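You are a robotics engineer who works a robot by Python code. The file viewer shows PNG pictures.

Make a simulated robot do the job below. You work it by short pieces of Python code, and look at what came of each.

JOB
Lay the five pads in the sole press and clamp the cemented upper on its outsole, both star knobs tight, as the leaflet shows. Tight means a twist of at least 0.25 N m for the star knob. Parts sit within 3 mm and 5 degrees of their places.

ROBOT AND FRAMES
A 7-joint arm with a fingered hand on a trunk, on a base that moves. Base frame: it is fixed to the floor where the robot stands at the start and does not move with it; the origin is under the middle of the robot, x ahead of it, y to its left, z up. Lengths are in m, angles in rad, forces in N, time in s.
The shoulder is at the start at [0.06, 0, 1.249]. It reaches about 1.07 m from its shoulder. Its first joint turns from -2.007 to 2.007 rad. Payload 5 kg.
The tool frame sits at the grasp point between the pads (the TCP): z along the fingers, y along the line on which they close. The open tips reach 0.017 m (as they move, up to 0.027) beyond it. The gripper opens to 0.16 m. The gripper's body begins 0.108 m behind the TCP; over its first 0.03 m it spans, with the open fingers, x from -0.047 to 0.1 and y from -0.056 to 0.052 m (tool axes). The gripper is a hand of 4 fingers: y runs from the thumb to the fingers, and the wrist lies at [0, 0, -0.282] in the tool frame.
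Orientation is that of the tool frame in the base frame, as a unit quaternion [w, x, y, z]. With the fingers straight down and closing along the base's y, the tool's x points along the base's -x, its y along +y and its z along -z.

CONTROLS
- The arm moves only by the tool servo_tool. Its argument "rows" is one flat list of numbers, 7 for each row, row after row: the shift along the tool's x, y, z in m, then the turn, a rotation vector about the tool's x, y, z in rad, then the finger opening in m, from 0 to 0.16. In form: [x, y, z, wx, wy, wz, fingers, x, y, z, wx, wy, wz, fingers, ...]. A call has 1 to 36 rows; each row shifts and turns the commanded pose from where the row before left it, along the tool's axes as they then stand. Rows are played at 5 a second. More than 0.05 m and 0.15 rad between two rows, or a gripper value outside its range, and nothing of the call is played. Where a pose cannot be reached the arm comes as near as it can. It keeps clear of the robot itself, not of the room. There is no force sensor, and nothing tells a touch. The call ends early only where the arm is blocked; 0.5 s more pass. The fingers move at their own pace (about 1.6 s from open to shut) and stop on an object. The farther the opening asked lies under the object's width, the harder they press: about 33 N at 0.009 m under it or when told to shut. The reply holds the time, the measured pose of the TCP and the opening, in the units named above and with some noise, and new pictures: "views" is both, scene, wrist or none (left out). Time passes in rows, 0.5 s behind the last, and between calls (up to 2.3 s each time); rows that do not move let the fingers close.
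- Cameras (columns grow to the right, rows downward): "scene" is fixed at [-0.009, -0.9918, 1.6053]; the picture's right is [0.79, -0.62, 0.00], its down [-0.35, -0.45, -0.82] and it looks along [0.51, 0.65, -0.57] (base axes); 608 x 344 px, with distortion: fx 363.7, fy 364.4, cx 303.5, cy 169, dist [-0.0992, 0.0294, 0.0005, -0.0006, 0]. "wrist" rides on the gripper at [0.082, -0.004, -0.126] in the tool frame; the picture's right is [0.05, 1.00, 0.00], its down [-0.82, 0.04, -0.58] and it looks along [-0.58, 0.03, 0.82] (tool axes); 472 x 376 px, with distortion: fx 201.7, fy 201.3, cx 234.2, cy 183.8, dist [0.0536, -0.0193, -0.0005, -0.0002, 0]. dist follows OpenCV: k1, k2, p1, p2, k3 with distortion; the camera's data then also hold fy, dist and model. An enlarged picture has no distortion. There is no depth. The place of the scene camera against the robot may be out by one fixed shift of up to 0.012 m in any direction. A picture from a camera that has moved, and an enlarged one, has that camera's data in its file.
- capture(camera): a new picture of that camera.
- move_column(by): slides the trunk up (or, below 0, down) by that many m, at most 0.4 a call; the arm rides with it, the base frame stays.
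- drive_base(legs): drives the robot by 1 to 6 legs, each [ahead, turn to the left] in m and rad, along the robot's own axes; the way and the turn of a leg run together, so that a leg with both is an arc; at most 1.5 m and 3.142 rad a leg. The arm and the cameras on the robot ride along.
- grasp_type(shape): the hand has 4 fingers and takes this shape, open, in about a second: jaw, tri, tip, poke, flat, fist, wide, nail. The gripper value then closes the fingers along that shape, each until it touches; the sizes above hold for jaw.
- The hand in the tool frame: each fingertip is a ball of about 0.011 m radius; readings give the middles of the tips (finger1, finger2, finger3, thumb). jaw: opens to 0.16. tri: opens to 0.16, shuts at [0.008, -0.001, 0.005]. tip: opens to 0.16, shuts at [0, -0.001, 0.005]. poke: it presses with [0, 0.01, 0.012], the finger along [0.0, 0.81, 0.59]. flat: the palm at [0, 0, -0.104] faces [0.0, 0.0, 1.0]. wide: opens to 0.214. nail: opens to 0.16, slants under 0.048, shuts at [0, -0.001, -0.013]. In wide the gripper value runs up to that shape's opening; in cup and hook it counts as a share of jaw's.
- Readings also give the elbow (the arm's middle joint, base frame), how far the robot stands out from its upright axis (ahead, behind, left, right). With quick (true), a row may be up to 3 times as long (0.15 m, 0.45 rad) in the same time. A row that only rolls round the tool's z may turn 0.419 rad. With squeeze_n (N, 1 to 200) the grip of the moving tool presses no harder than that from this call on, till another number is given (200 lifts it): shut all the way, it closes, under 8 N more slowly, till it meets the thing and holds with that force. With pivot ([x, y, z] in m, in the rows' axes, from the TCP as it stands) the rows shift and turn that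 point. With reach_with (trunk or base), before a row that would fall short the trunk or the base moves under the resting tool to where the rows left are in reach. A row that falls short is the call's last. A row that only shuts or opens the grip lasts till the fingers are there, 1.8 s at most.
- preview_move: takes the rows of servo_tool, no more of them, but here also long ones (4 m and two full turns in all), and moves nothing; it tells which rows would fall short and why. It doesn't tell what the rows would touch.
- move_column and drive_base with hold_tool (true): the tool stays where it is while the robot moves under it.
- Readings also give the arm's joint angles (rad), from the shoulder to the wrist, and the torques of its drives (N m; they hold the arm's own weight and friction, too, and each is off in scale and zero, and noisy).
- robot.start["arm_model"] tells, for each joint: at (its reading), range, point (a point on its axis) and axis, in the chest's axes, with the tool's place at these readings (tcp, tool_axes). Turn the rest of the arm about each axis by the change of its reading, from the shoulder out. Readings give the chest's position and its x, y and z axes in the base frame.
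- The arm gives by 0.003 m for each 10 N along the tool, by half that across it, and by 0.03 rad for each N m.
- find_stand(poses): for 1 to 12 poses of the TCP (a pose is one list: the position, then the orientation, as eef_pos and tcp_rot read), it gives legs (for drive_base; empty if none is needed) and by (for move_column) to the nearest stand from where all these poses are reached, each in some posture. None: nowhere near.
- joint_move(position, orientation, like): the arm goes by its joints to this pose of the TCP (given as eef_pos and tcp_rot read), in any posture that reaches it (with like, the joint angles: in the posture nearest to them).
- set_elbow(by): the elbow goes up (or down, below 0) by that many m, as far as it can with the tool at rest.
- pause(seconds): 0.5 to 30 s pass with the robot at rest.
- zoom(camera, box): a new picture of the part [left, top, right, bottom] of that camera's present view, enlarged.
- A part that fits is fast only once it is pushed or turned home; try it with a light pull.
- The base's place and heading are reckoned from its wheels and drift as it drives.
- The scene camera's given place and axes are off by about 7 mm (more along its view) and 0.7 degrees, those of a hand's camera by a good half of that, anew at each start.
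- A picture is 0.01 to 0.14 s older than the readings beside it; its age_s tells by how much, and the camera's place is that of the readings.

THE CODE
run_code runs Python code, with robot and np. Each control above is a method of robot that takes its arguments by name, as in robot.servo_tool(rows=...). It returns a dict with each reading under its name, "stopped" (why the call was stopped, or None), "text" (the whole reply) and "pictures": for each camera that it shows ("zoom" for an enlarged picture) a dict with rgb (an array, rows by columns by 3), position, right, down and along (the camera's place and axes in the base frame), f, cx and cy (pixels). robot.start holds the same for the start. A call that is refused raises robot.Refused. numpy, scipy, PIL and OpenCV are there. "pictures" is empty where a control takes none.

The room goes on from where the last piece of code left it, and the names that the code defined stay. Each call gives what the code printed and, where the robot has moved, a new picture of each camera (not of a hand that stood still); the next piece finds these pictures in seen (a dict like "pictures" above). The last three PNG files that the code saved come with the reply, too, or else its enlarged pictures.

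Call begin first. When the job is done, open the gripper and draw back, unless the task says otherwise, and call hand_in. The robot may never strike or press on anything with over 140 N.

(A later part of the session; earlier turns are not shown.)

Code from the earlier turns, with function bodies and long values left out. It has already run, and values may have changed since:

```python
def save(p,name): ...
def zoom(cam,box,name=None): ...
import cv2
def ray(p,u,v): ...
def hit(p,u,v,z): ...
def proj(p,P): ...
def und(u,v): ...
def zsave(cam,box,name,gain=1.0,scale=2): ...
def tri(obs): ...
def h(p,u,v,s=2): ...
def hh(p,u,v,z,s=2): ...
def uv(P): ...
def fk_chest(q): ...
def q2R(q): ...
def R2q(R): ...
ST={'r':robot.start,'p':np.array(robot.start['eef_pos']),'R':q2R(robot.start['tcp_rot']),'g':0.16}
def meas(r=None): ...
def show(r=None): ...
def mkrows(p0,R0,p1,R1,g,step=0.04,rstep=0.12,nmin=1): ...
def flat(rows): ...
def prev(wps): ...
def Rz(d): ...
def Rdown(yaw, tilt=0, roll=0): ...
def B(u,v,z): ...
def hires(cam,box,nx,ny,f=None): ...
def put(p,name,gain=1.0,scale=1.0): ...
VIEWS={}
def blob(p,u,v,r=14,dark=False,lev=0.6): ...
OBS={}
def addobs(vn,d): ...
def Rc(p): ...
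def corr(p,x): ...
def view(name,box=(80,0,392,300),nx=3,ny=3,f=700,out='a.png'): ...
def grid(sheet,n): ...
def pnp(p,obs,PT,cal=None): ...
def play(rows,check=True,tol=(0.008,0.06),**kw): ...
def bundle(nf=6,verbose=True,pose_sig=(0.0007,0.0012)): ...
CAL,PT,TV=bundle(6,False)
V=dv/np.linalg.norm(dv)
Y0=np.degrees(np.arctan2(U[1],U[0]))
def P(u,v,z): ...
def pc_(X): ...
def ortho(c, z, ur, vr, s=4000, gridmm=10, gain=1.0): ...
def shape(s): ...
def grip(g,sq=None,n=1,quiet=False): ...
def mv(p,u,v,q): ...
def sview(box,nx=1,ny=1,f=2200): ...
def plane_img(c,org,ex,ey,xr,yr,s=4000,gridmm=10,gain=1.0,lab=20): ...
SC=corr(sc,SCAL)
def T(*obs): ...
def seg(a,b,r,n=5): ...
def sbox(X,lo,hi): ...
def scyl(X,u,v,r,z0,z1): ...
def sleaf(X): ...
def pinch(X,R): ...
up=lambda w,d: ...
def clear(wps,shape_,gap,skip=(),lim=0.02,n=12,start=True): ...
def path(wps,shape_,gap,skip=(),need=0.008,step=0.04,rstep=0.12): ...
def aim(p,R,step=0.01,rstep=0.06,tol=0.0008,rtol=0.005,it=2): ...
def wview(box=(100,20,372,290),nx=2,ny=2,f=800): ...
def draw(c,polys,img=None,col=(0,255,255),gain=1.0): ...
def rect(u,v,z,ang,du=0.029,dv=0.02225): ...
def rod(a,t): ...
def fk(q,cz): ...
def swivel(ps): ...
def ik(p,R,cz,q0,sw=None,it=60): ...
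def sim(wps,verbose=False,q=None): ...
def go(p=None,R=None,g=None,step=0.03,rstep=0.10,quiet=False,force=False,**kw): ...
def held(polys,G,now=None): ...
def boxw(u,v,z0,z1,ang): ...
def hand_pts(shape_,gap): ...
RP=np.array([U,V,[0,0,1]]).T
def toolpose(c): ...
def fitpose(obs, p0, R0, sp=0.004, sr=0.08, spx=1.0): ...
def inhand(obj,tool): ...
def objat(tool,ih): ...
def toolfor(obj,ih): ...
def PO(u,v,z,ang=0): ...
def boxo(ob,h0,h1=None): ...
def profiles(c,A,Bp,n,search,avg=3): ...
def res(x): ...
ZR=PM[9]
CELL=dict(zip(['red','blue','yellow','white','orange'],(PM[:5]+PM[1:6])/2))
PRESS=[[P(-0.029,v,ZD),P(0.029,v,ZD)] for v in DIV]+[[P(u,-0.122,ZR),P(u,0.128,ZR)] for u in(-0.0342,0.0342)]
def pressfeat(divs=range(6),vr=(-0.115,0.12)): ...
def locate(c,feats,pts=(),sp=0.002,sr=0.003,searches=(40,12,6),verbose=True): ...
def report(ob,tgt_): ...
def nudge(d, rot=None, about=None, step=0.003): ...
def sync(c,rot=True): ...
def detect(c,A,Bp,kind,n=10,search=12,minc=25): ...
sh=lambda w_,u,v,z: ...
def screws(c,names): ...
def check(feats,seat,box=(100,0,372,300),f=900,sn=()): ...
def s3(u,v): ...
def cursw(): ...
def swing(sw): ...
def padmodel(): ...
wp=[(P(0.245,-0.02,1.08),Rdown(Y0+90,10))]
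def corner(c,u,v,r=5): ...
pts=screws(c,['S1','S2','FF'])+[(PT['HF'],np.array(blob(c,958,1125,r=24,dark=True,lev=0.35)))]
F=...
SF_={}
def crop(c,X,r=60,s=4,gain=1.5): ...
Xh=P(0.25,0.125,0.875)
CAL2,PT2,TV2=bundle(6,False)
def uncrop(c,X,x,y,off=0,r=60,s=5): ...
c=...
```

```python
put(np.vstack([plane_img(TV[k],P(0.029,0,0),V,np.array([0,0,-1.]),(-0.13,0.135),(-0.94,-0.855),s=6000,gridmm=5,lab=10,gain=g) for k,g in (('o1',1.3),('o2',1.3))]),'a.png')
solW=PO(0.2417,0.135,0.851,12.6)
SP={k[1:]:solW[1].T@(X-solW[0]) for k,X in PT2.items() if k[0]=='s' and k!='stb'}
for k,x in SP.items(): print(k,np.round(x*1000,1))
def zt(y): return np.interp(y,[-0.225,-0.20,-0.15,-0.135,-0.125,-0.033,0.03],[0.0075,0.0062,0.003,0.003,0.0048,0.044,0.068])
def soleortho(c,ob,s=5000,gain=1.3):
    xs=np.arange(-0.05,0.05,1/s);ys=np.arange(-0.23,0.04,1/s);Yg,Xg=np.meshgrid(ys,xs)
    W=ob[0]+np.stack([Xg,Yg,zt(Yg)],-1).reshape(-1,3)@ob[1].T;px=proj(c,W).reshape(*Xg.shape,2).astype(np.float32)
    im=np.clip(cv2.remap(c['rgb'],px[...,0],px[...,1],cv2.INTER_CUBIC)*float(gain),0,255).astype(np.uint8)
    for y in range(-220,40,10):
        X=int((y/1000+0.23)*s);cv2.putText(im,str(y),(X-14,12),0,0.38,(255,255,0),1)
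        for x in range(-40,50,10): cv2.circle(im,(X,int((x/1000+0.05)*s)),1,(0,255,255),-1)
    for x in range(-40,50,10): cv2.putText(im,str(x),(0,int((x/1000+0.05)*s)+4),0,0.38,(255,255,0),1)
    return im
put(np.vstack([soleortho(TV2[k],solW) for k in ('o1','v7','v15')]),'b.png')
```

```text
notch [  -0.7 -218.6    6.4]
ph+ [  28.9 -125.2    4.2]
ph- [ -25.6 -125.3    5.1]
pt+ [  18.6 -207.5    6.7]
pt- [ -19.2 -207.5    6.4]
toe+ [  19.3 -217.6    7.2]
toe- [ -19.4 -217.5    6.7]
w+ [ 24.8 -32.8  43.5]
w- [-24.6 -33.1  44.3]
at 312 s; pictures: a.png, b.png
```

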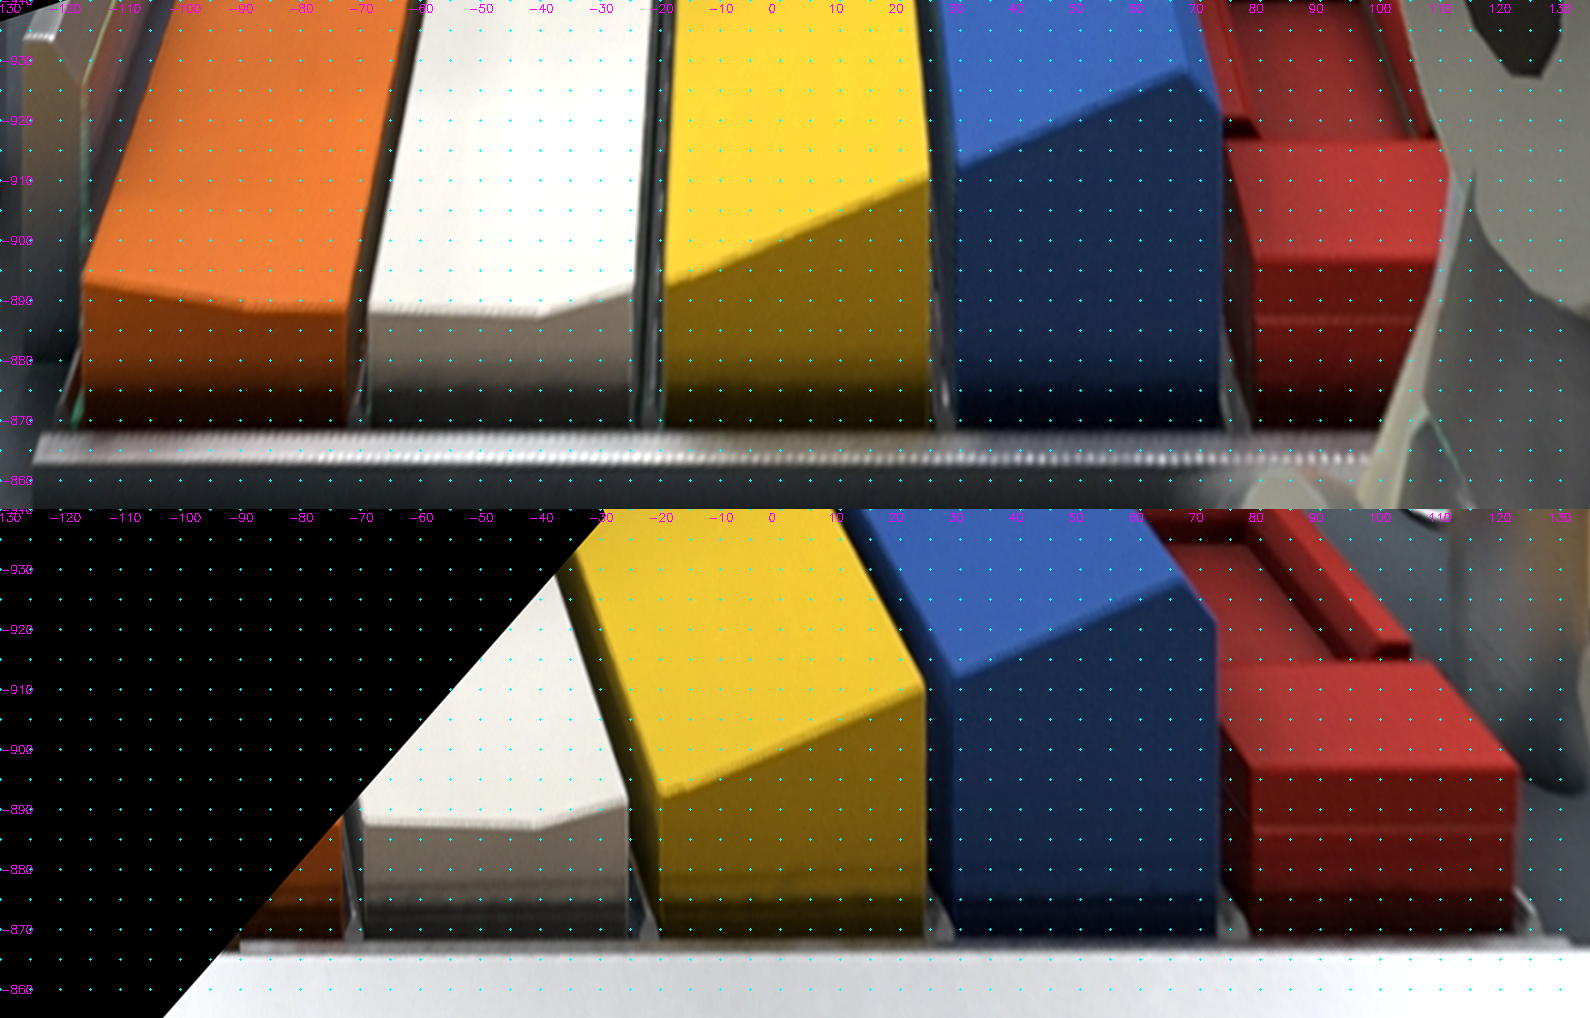

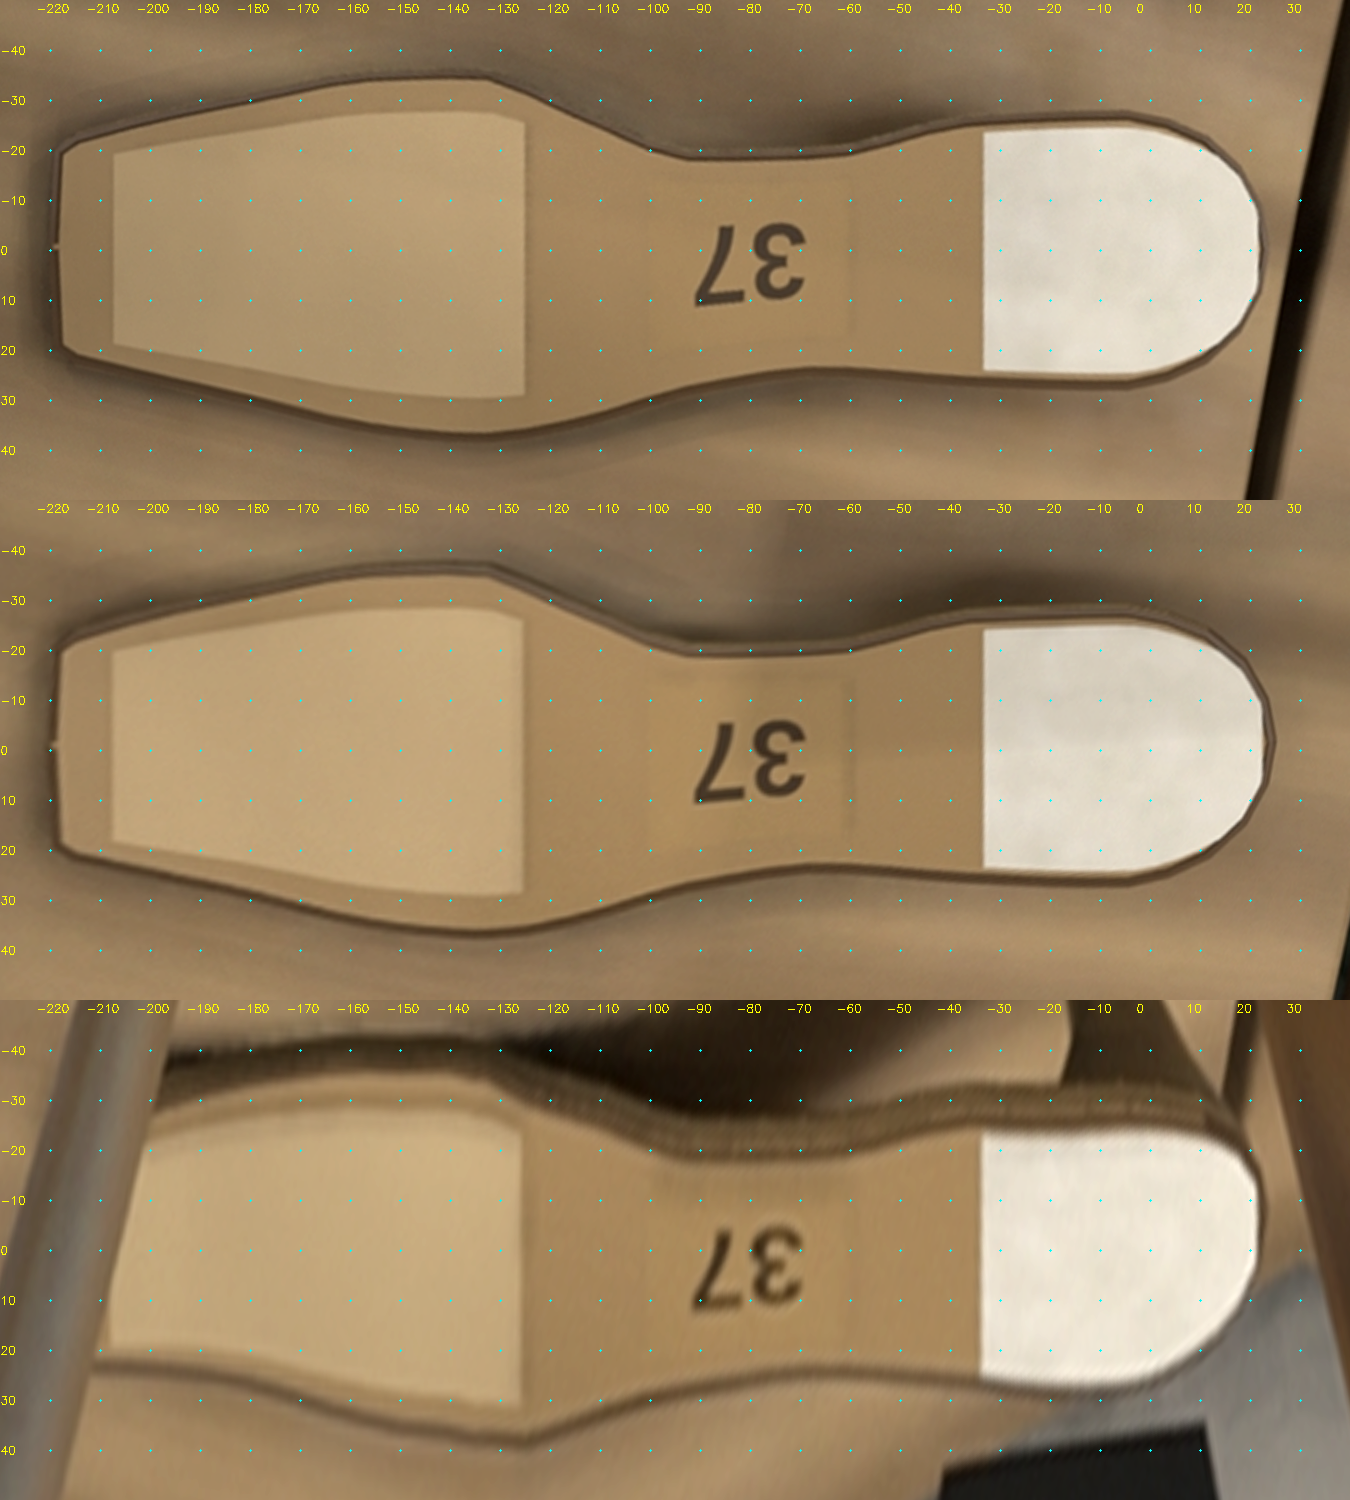

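```python
SP['ph+'][2]=SP['ph-'][2]=0.0046;SP['w+'][2]=SP['w-'][2]=0.0439
solW=(solW[0]+np.array([0.0008,-0.0005,-0.001]),solW[1])
yg=-0.062
def solegrip(ob):
    X=ob[0]+ob[1]@np.array([0.002,yg,zt(yg)+0.0003]);R=ob[1]@RP.T@Rdown(Y0+90,23)
    return X-R@np.array([0,-0.001,0.005]),R
pickS=solegrip(solW);seatS=PO(0,CELL['red'],0.8872);placeS=solegrip(seatS)
shape('jaw');grip(0.068,n=2)
wp=[sh(pickS,0.02,0,0.17),sh(pickS,0.02,0,0.05),up(pickS,0.03),pickS]
print(sim(wp,True));clear(wp,'jaw',0.068)
wp2=[pickS,sh(pickS,0.005,0,0.03),sh(pickS,0.02,0.0,0.06),sh(pickS,0.02,0,0.20),up(placeS,0.17),up(placeS,0.007)]
print(sim(wp+wp2));clear(wp2,'jaw',0.045,start=False)
```

```text
gap 0.0669 tips [[0.0302, 0.044, 0.0063], [-0.0005, 0.0446, 0.0059], [-0.0294, 0.044, 0.0064], [-0.0002, -0.046, 0.0044]]
   sim [-0.25  1.34 -0.75  0.45  0.49  1.93  2.22] sw 42
   sim [-0.24  1.5  -0.71  0.42  0.59  1.74  2.26] sw 41
   sim [-0.31  1.42 -0.68  0.68  0.63  1.62  2.19] sw 39
   sim [-0.3   1.47 -0.67  0.64  0.65  1.59  2.2 ] sw 39
((0.38939366171248985, 4), np.float64(1.590690460845652), array([-0.2998,  1.475 , -0.6721,  0.6375,  0.6538,  1.5907,  2.205 ]))
clear: {'table': (8.3, 'f1', 3, 1.0), 'bridge': (11.3, 'f3', 2, 1.0)}
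((0.3599731841062275, 4), np.float64(1.1447863759359136), array([-0.7044,  0.8856, -0.7502,  2.0279,  1.0679,  1.1448,  1.8316]))
clear: {'table': (8.3, 'f1', 0, 0.0), 'bridge': (17.1, 'f3', 1, 0.18), 'blue': (-8.0, 'f2', 5, 1.0), 'yellow': (-5.6, 'f1', 5, 1.0)}
at 315 s; pictures: scene, wrist
```

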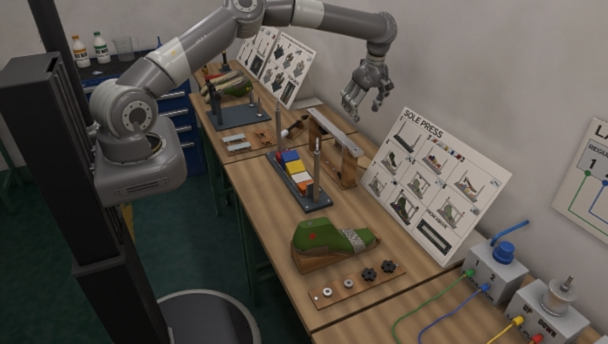

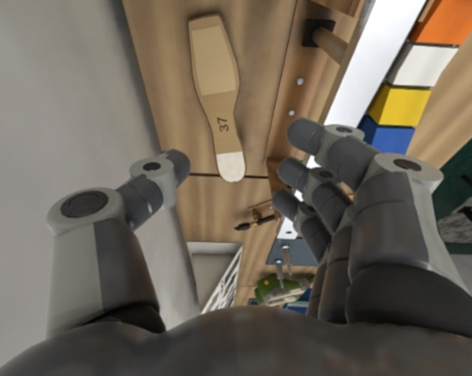

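```python
wp=[sh(pickS,0.008,0,0.17),sh(pickS,0.008,0,0.06),sh(pickS,0.002,0,0.03)]
path(wp,'jaw',0.068,step=0.012,rstep=0.05)
OUT=[(-19.5,-219),(-23,-213),(-35,-163),(-36,-133),(-19.5,-95),(-20,-62),(-27,-36),(-27.5,-3),(-23,11),(-10,22),(8,22.5),(22,12),(27.5,-3),(26,-40),(24.5,-65),(28,-90),(37,-125),(37,-145),(34,-165),(22,-213),(19.5,-219),(-19.5,-219)]
def solemodel(ob):
    f=lambda L:[ob[0]+ob[1]@np.array(x) for x in L]
    o=[(x/1000,y/1000,zt(y/1000)+0.001) for x,y in OUT]
    return [f(o),f([SP['ph+'],SP['ph-']]),f([SP['w+'],SP['w-']]),f([SP['pt+'],SP['pt-']]),f([(-.011,-.012,0),(.011,-.012,0),(.011,.012,0),(-.011,.012,0),(-.011,-.012,0)])]
w=wview((110,0,360,260),2,2,1000);put(draw(w,solemodel(solW)),'a.png',1.2)
```

```text
clear: {'bridge': (13.3, 'f3', 2, 1.0)}
t 321.2 pos [ 0.8638 -0.1468  0.916 ] err mm [-2.2  1.8 -0.5] rot err deg [-0.17  0.05 -0.  ] gap 0.0674 stopped None
   q [-0.314, 1.415, -0.67, 0.682, 0.621, 1.614, 2.199] tq [0.28, -34.73, -4.82, -9.64, 0.46, 0.76, -0.01] elbow [0.5042, -0.1529, 1.2926] chest z 1.2647
at 321 s; pictures: scene, wrist, a.png
```

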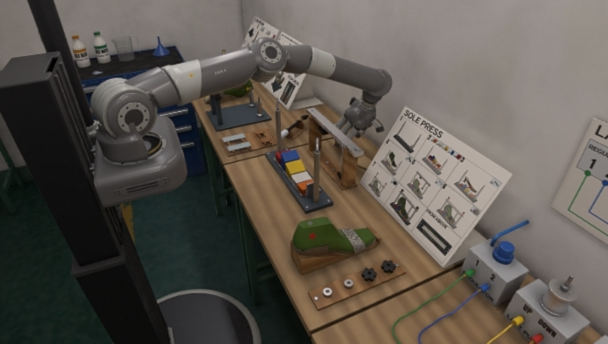

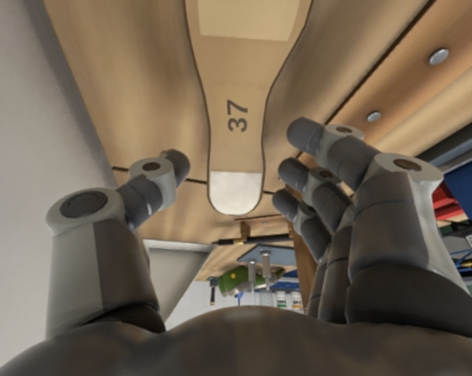

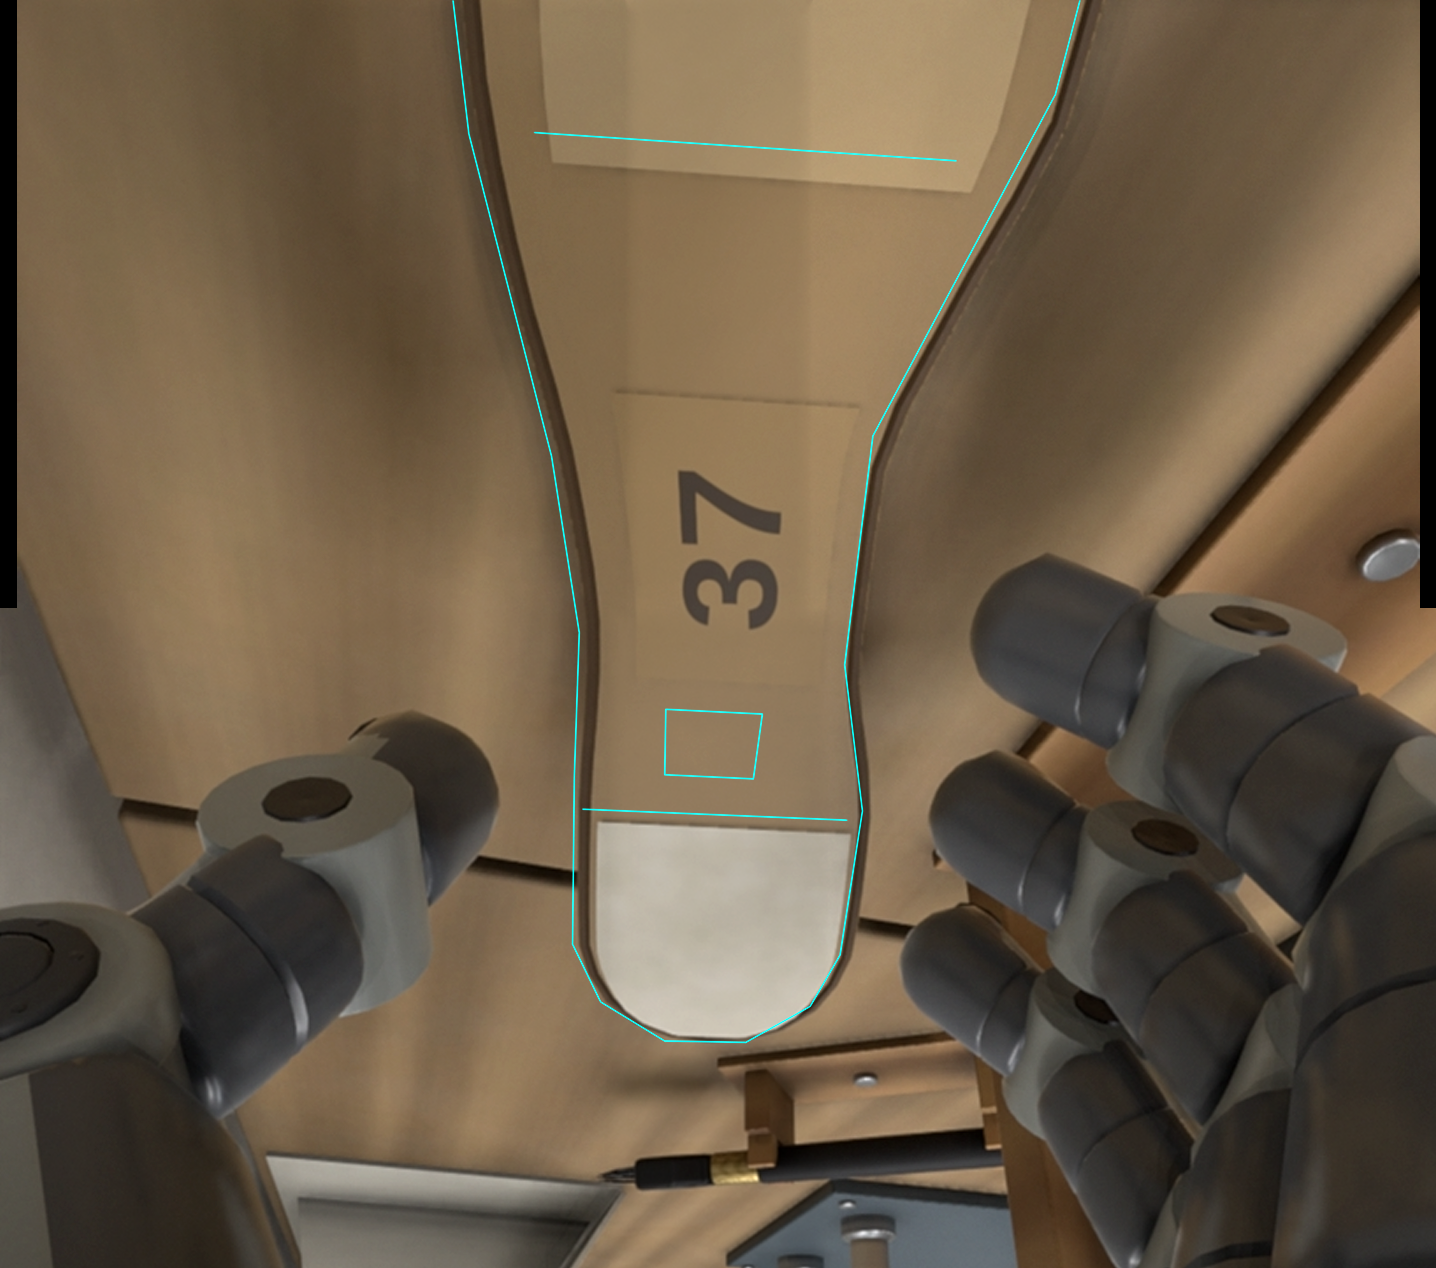

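```python
def solefit(c,ob,px,**kw):
    return fitpose([(c,SP[k],corner(c,*o,r=6)) for k,o in px.items()],*ob,**kw)
ob=solefit(w,solW,{'ph+':(552,162),'ph-':(971,192),'w+':(598,821),'w-':(850,833)},sp=0.003,sr=0.004,spx=1.5)
sync(w)
pickS=solegrip(ob);solN=ob
clear([pickS],'jaw',0.068)
go(*up(pickS,0.012),step=0.005,quiet=True)
w=wview((110,0,360,260),2,2,1000);put(draw(w,solemodel(ob)),'a.png',1.2)
print([np.round(proj(w,ob[0]+ob[1]@SP[k])[0]) for k in ('ph+','ph-','w+','w-')])
```

```text
fit shift(press) mm [-2.6  2.5  0.5] rot deg [-0.22  0.03 -0.17] res px [ 1.7  0.5 -1.9 -0.6 -4.3  0.2  4.5 -0.3]
  sync mm [-2.9  3.1 -0.3] deg [-0.22 -0.   -0.06]
clear: {'table': (9.2, 'f1', 0, 1.0), 'bridge': (9.1, 'f3', 0, 0.73)}
[array([535., 249.]), array([974., 278.]), array([583., 906.]), array([854., 917.])]
at 322 s; pictures: scene, wrist, a.png
```

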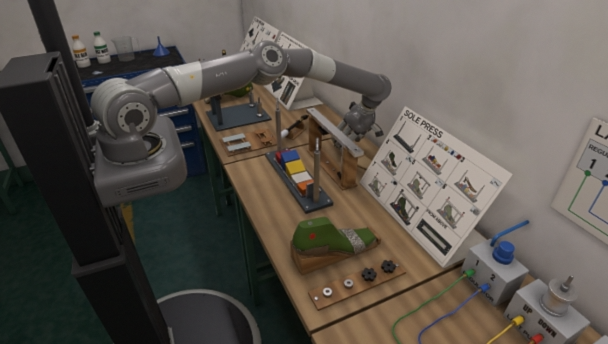

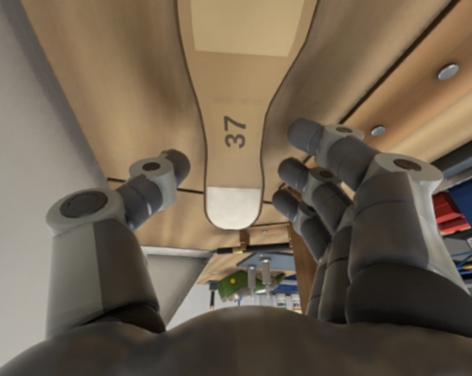

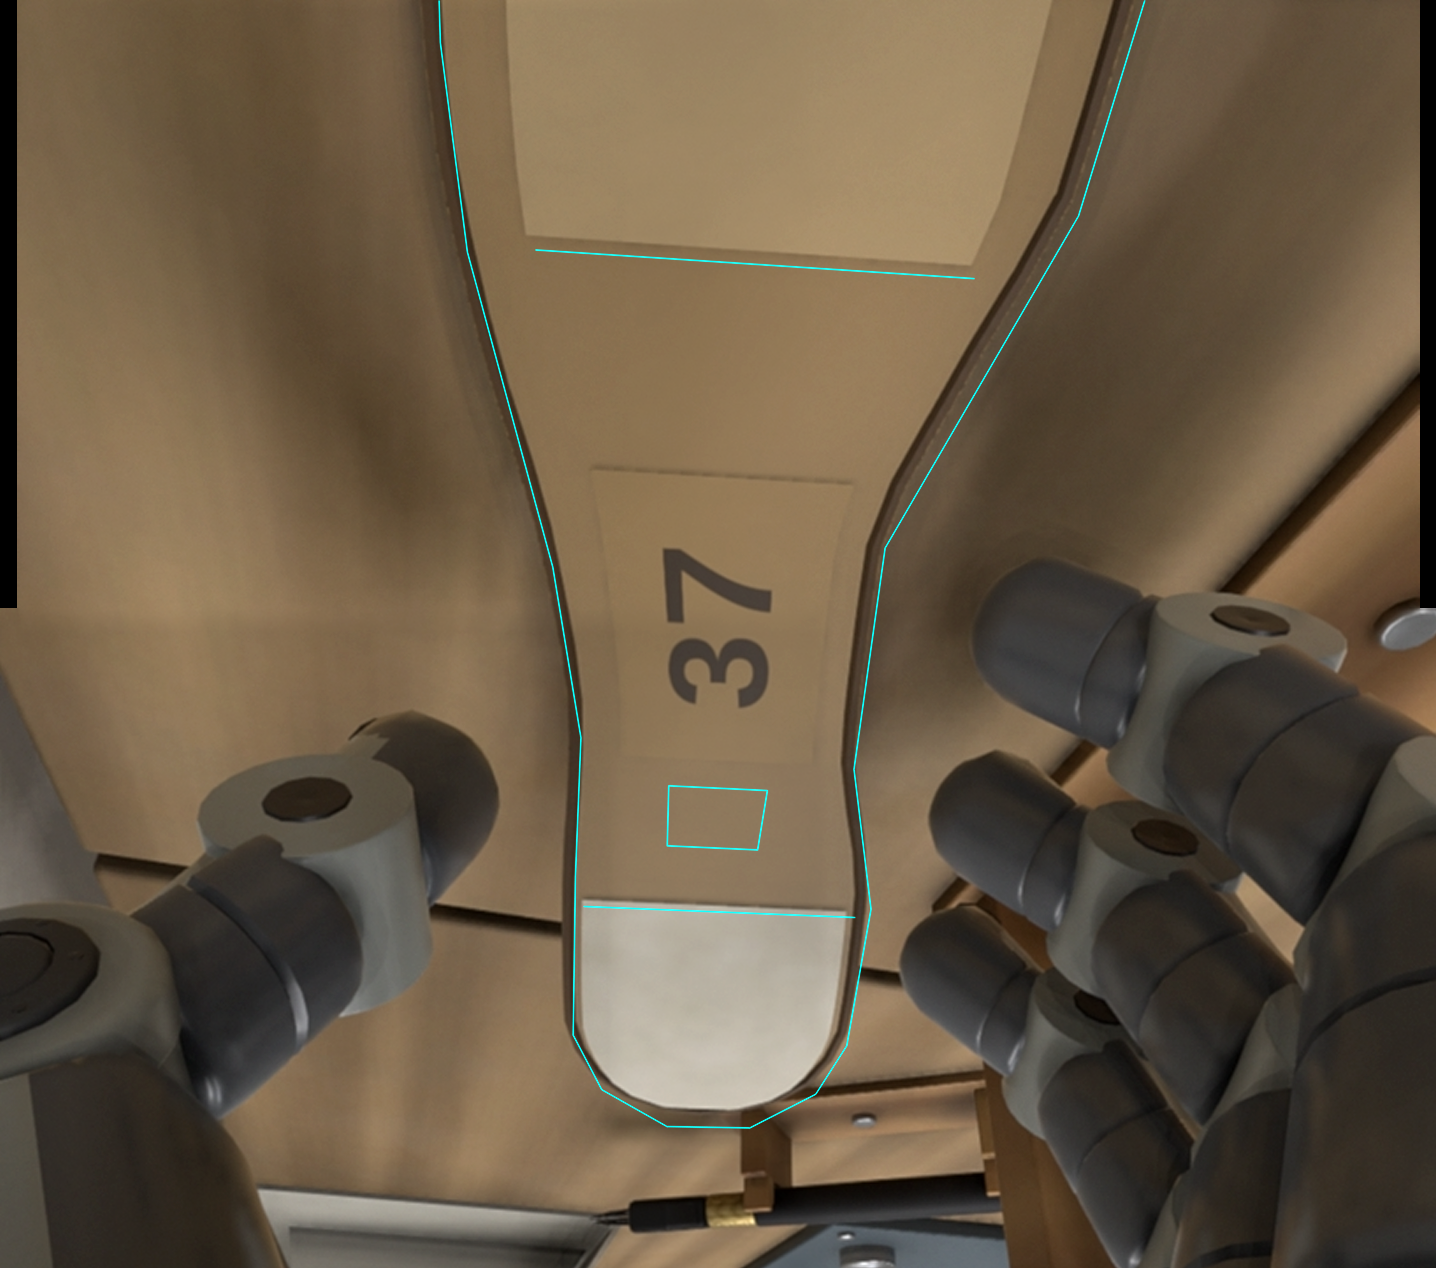

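```python
SP['w+'][0]=0.024;SP['w-'][0]=-0.024
ob=solefit(w,solN,{'ph+':(526,235),'ph-':(971,264),'w+':(582,899),'w-':(846,910)},sp=0.002,sr=0.004,spx=1.5)
print('sole origin in this view',pc_(ob[0]))
sync(w);pickS=solegrip(ob);solN=ob
go(*pickS,step=0.004)
grip(0.052); grip(0.03,sq=12,n=3)
IH=inhand(solN,(ST['p'],ST['R']))
w=wview((110,0,360,260),2,2,1000);put(draw(w,solemodel(objat(toolpose(w),IH))),'a.png',1.2,0.7)
nudge((0,0,12),step=0.003);print(ST['r']['finger_gap'],ST['r']['fingertips'])
w=wview((110,0,360,260),2,2,1000);put(draw(w,solemodel(objat(toolpose(w),IH))),'b.png',1.2)
```

```text
fit shift(press) mm [ 1.3 -1.2 -0.6] rot deg [-0.13  0.02 -0.06] res px [ 1.   0.1 -1.1 -0.6 -0.4  0.4  0.6  0.5]
sole origin in this view [0.2413 0.136  0.8499]
  sync mm [ 1.7 -1.8 -0.2] deg [ 0.01 -0.02  0.03]
t 323.5 pos [ 0.8624 -0.1493  0.8869] err mm [-0.5 -2.9  0.1] rot err deg [ 0.08 -0.13  0.05] gap 0.0674 stopped None
   q [-0.305, 1.459, -0.656, 0.661, 0.641, 1.576, 2.208] tq [-0.89, -35.56, -4.25, -8.82, 0.63, 0.63, -0.01] elbow [0.5014, -0.1529, 1.2746] chest z 1.2647
   predicted [-0.31  1.46 -0.66  0.66  0.64  1.58  2.21]
gap 0.0552 tips [[0.0298, 0.0389, 0.0053], [-0.0004, 0.0386, 0.0059], [-0.0301, 0.0386, 0.0062], [0.0003, -0.0398, 0.0034]]
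gap 0.0552 tips [[0.0298, 0.0389, 0.0053], [-0.0004, 0.0386, 0.0059], [-0.0301, 0.0386, 0.0062], [0.0003, -0.0398, 0.0034]]
0.0551 [[0.0298, 0.0389, 0.0053], [-0.0004, 0.0386, 0.0059], [-0.0301, 0.0386, 0.0062], [0.0003, -0.0398, 0.0034]]
at 327 s; pictures: scene, wrist, a.png, b.png
```

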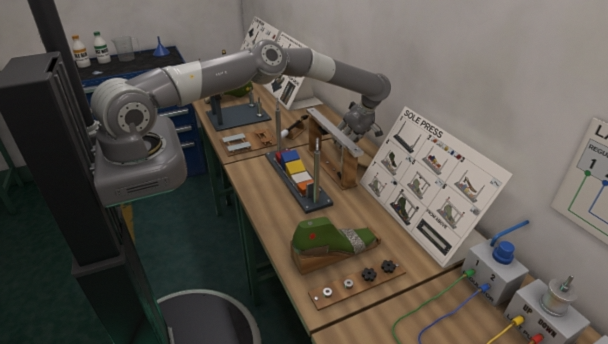

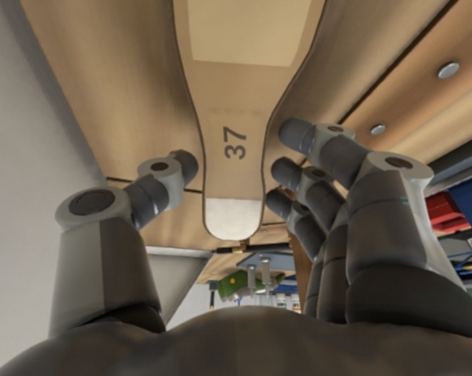

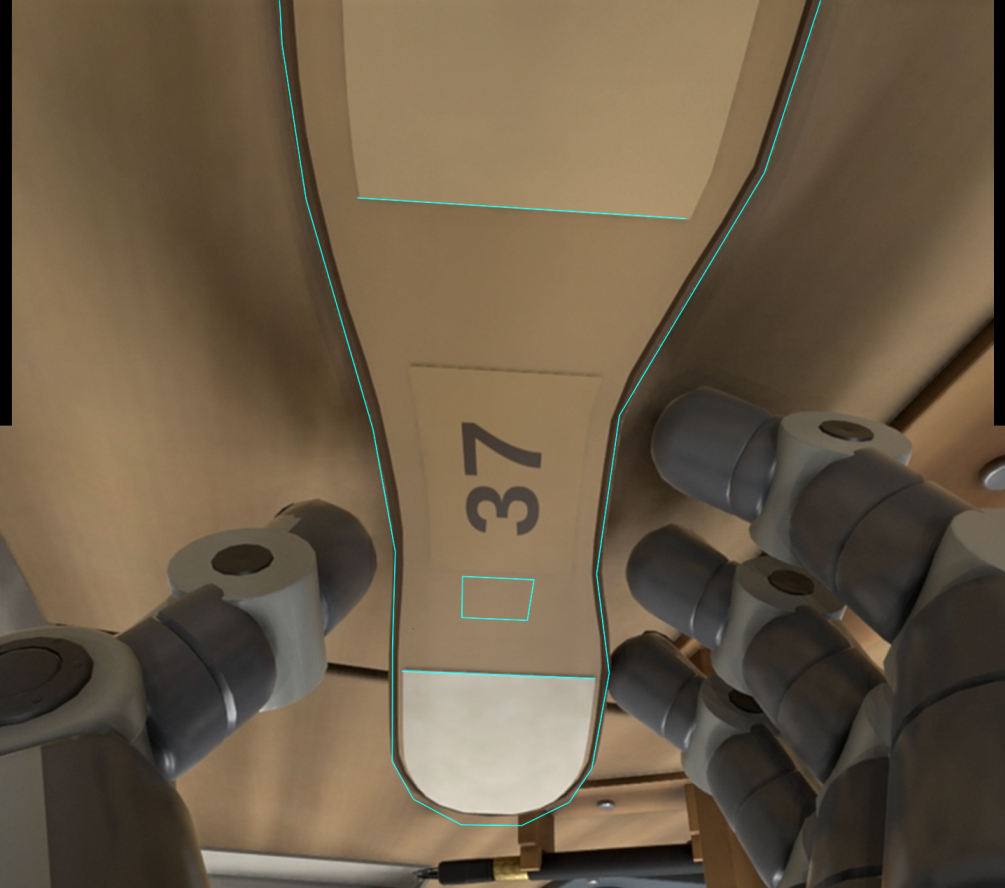

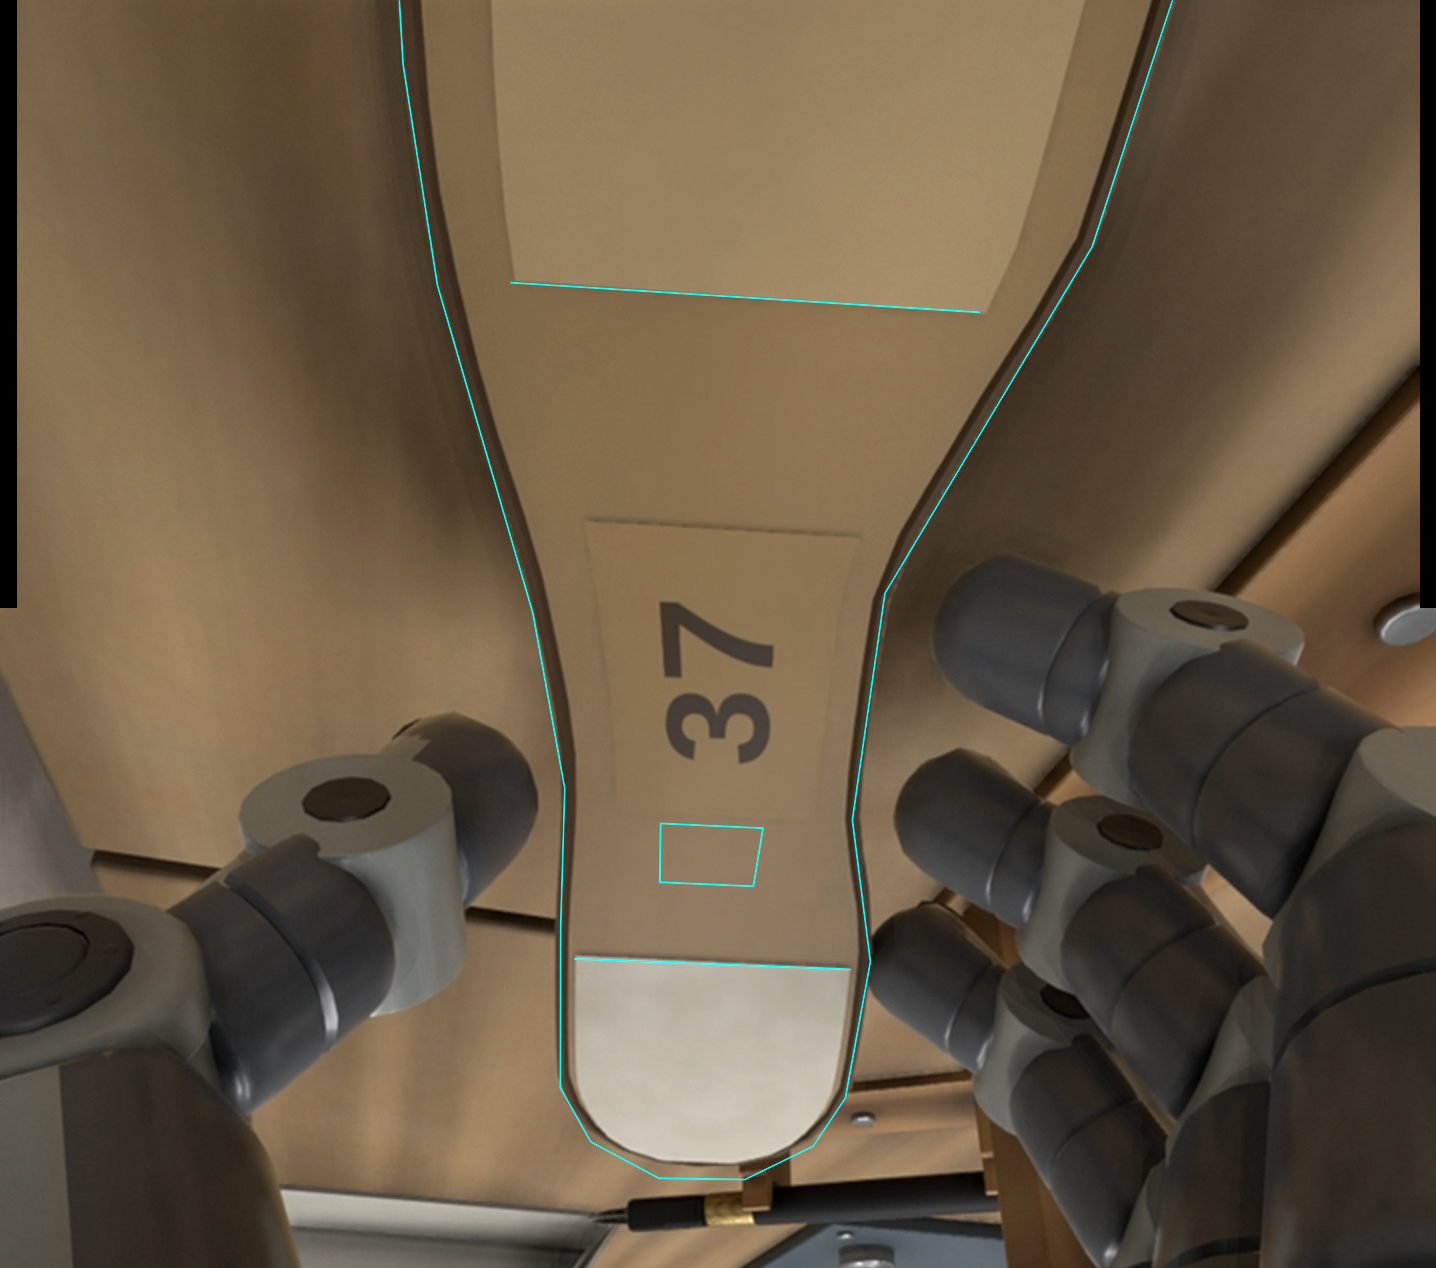

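```python
tp=toolpose(w)
ob=solefit(w,objat(tp,IH),{'ph+':(515,281),'ph-':(985,313),'w+':(575,956),'w-':(851,968)},sp=0.002,sr=0.008,spx=1.5)
IH=inhand(ob,tp)
def autosole(c,sr=0.008):
    ob=objat(toolpose(c),IH);px={}
    for k in ('ph+','ph-','w+','w-'):
        u,v=proj(c,ob[0]+ob[1]@SP[k])[0];g=cv2.cvtColor(c['rgb'],cv2.COLOR_RGB2GRAY).astype(np.float32)
        px[k]=cv2.cornerSubPix(cv2.GaussianBlur(g,(0,0),1.0),np.float32([[[u,v]]]),(9,9),(-1,-1),(3,30,0.01))[0,0]
    return fitpose([(c,SP[k],o) for k,o in px.items()],*ob,sp=0.002,sr=sr,spx=1.5)
wp=[sh(pickS,0.004,0,0.035),sh(pickS,0.008,0,0.07),sh(pickS,0.008,0,0.20)]
path(wp,'jaw',0.055,step=0.01)
w=wview((110,0,360,260),2,2,1000);ob=autosole(w);put(draw(w,solemodel(ob)),'a.png',1.2,0.6)
s=sview((310,60,410,150));put(draw(s,solemodel(ob),gain=1.4),'b.png',scale=2)
```

```text
fit shift(press) mm [-0.2 -0.2 -0.4] rot deg [-0.22  0.1  -0.18] res px [ 0.3  0.  -0.3 -0.3  0.2  0.5 -0.2  0. ]
clear: {'bridge': (12.4, 'f3', 0, 0.0)}
t 331.8 pos [ 0.8707 -0.1481  1.0876] err mm [-0.   0.1  0.8] rot err deg [-0.   -0.21  0.04] gap 0.0551 stopped None
   q [-0.314, 1.229, -0.754, 0.616, 0.463, 1.92, 2.176] tq [0.43, -35.08, -4.48, -9.87, 0.69, 0.83, 0.0] elbow [0.4898, -0.154, 1.3619] chest z 1.2649
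  fit shift(press) mm [ 0.1 -0.2  0.6] rot deg [ 0.15  0.25 -0.03] res px [-0.6 -0.5  0.6 -0.2  4.4  1.3 -4.4 -0.2]
at 332 s; pictures: scene, wrist, a.png
```

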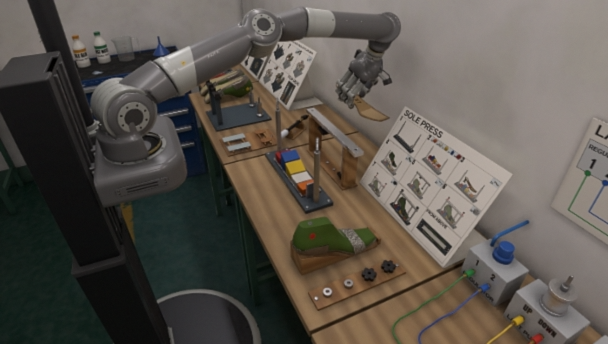

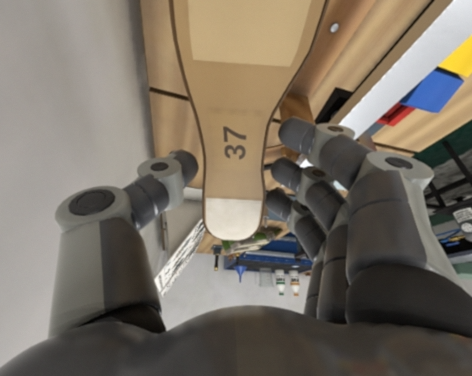

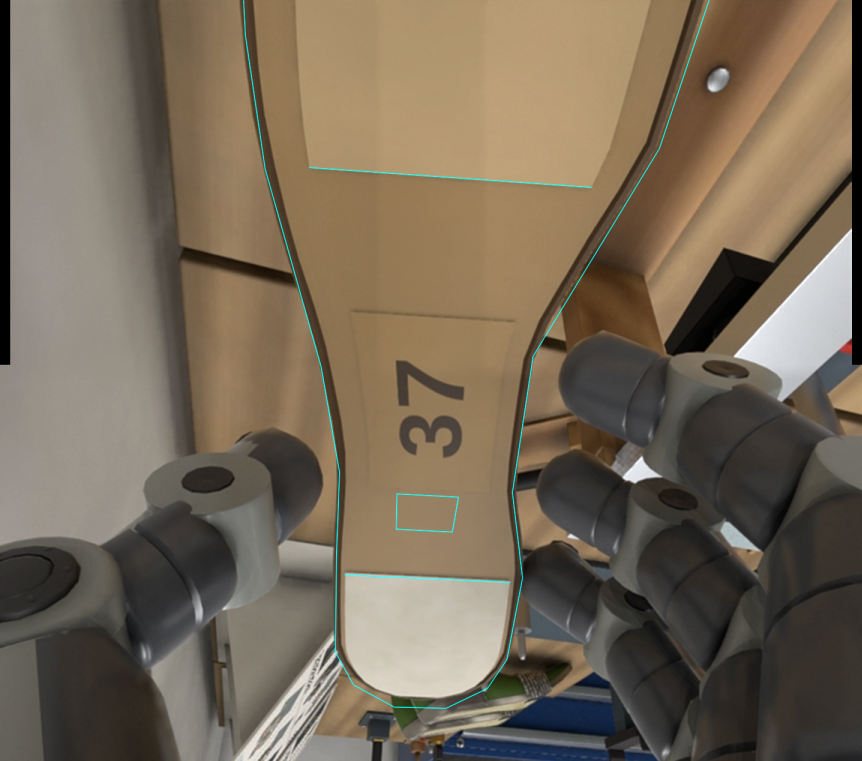

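View /workdir/runs/start0/b.png

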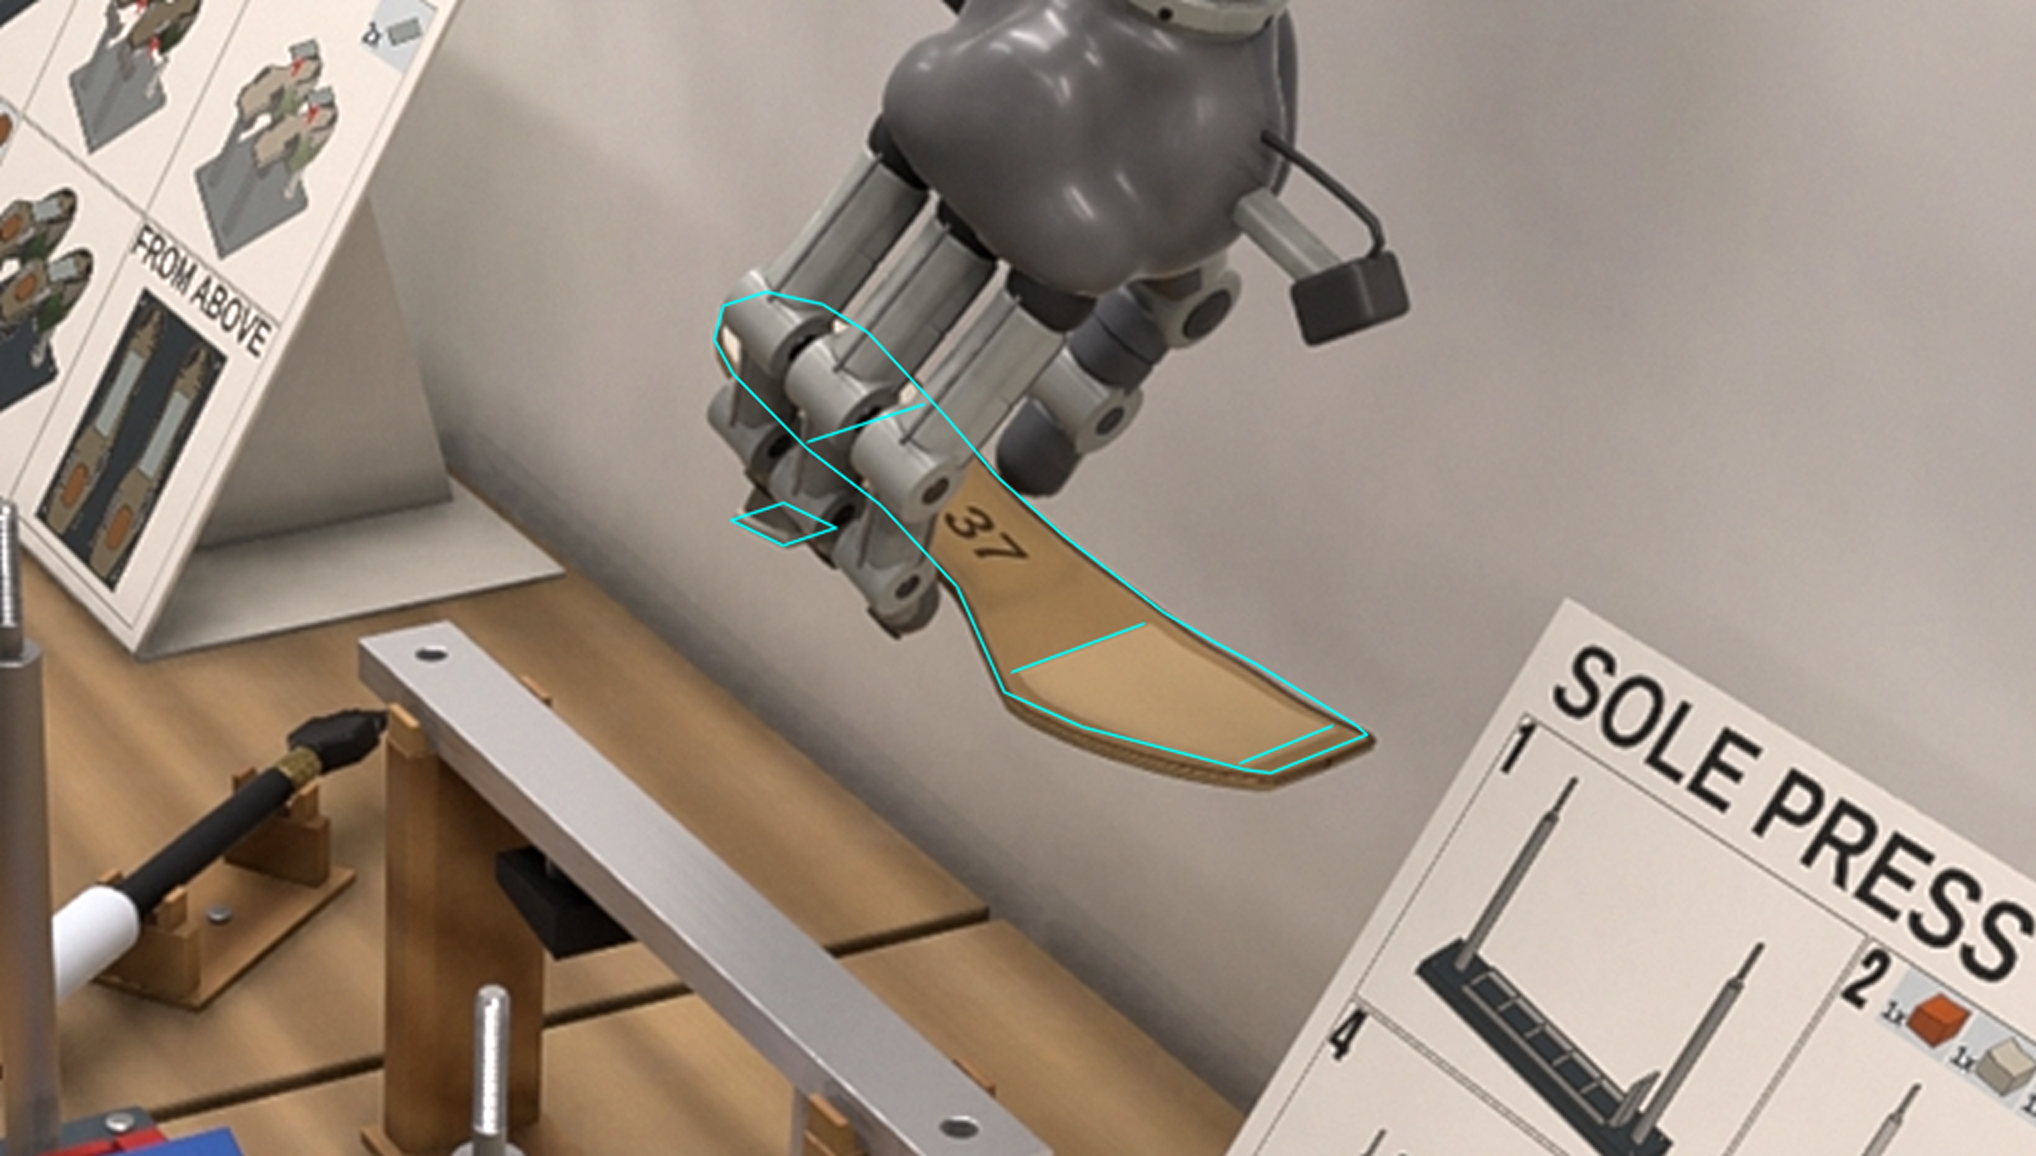

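```python
tgt=toolfor(seatS,IH)
wp=[sh(tgt,0.21,0.01,0.168),sh(tgt,0,0.005,0.168),sh(tgt,0,0.003,0.045)]
print(sim(wp,True))
path(wp,'jaw',0.055,step=0.012,rstep=0.04,skip=['blue','yellow'])
w=wview((90,0,390,290),3,2,1000);ob=autosole(w)
put(draw(w,solemodel(ob)+PRESS),'a.png',1.2,0.8)
s=sview((255,120,335,205));put(draw(s,solemodel(ob),gain=1.4),'b.png',scale=1.4)
```

```text
sim [-0.49  0.99 -0.81  1.2   0.6   1.64  2.23] sw 38
   sim [-0.86  0.56 -0.95  2.02  0.67  1.27  2.11] sw 26
   sim [-0.73  0.8  -0.78  2.04  0.98  1.15  1.9 ] sw 30
((0.5194625433290865, 4), np.float64(1.153497493774625), array([-0.7278,  0.7966, -0.7794,  2.0417,  0.9764,  1.1535,  1.8989]))
clear: {}
t 340.2 pos [ 0.6055 -0.124   0.97  ] err mm [-1.5 -1.2  1. ] rot err deg [-0.04 -0.08  0.09] gap 0.0551 stopped None
   q [-0.731, 0.796, -0.785, 2.044, 0.974, 1.161, 1.892] tq [-0.34, -22.45, -6.98, -6.3, 0.51, 0.76, 0.03] elbow [0.3876, -0.0396, 1.5105] chest z 1.265
  fit shift(press) mm [ 0.3 -0.2  0.7] rot deg [ 0.37  0.25 -0.19] res px [-0.9 -0.3  0.8 -0.3  4.6  1.  -4.5 -0.1]
at 340 s; pictures: scene, wrist, a.png, b.png
```

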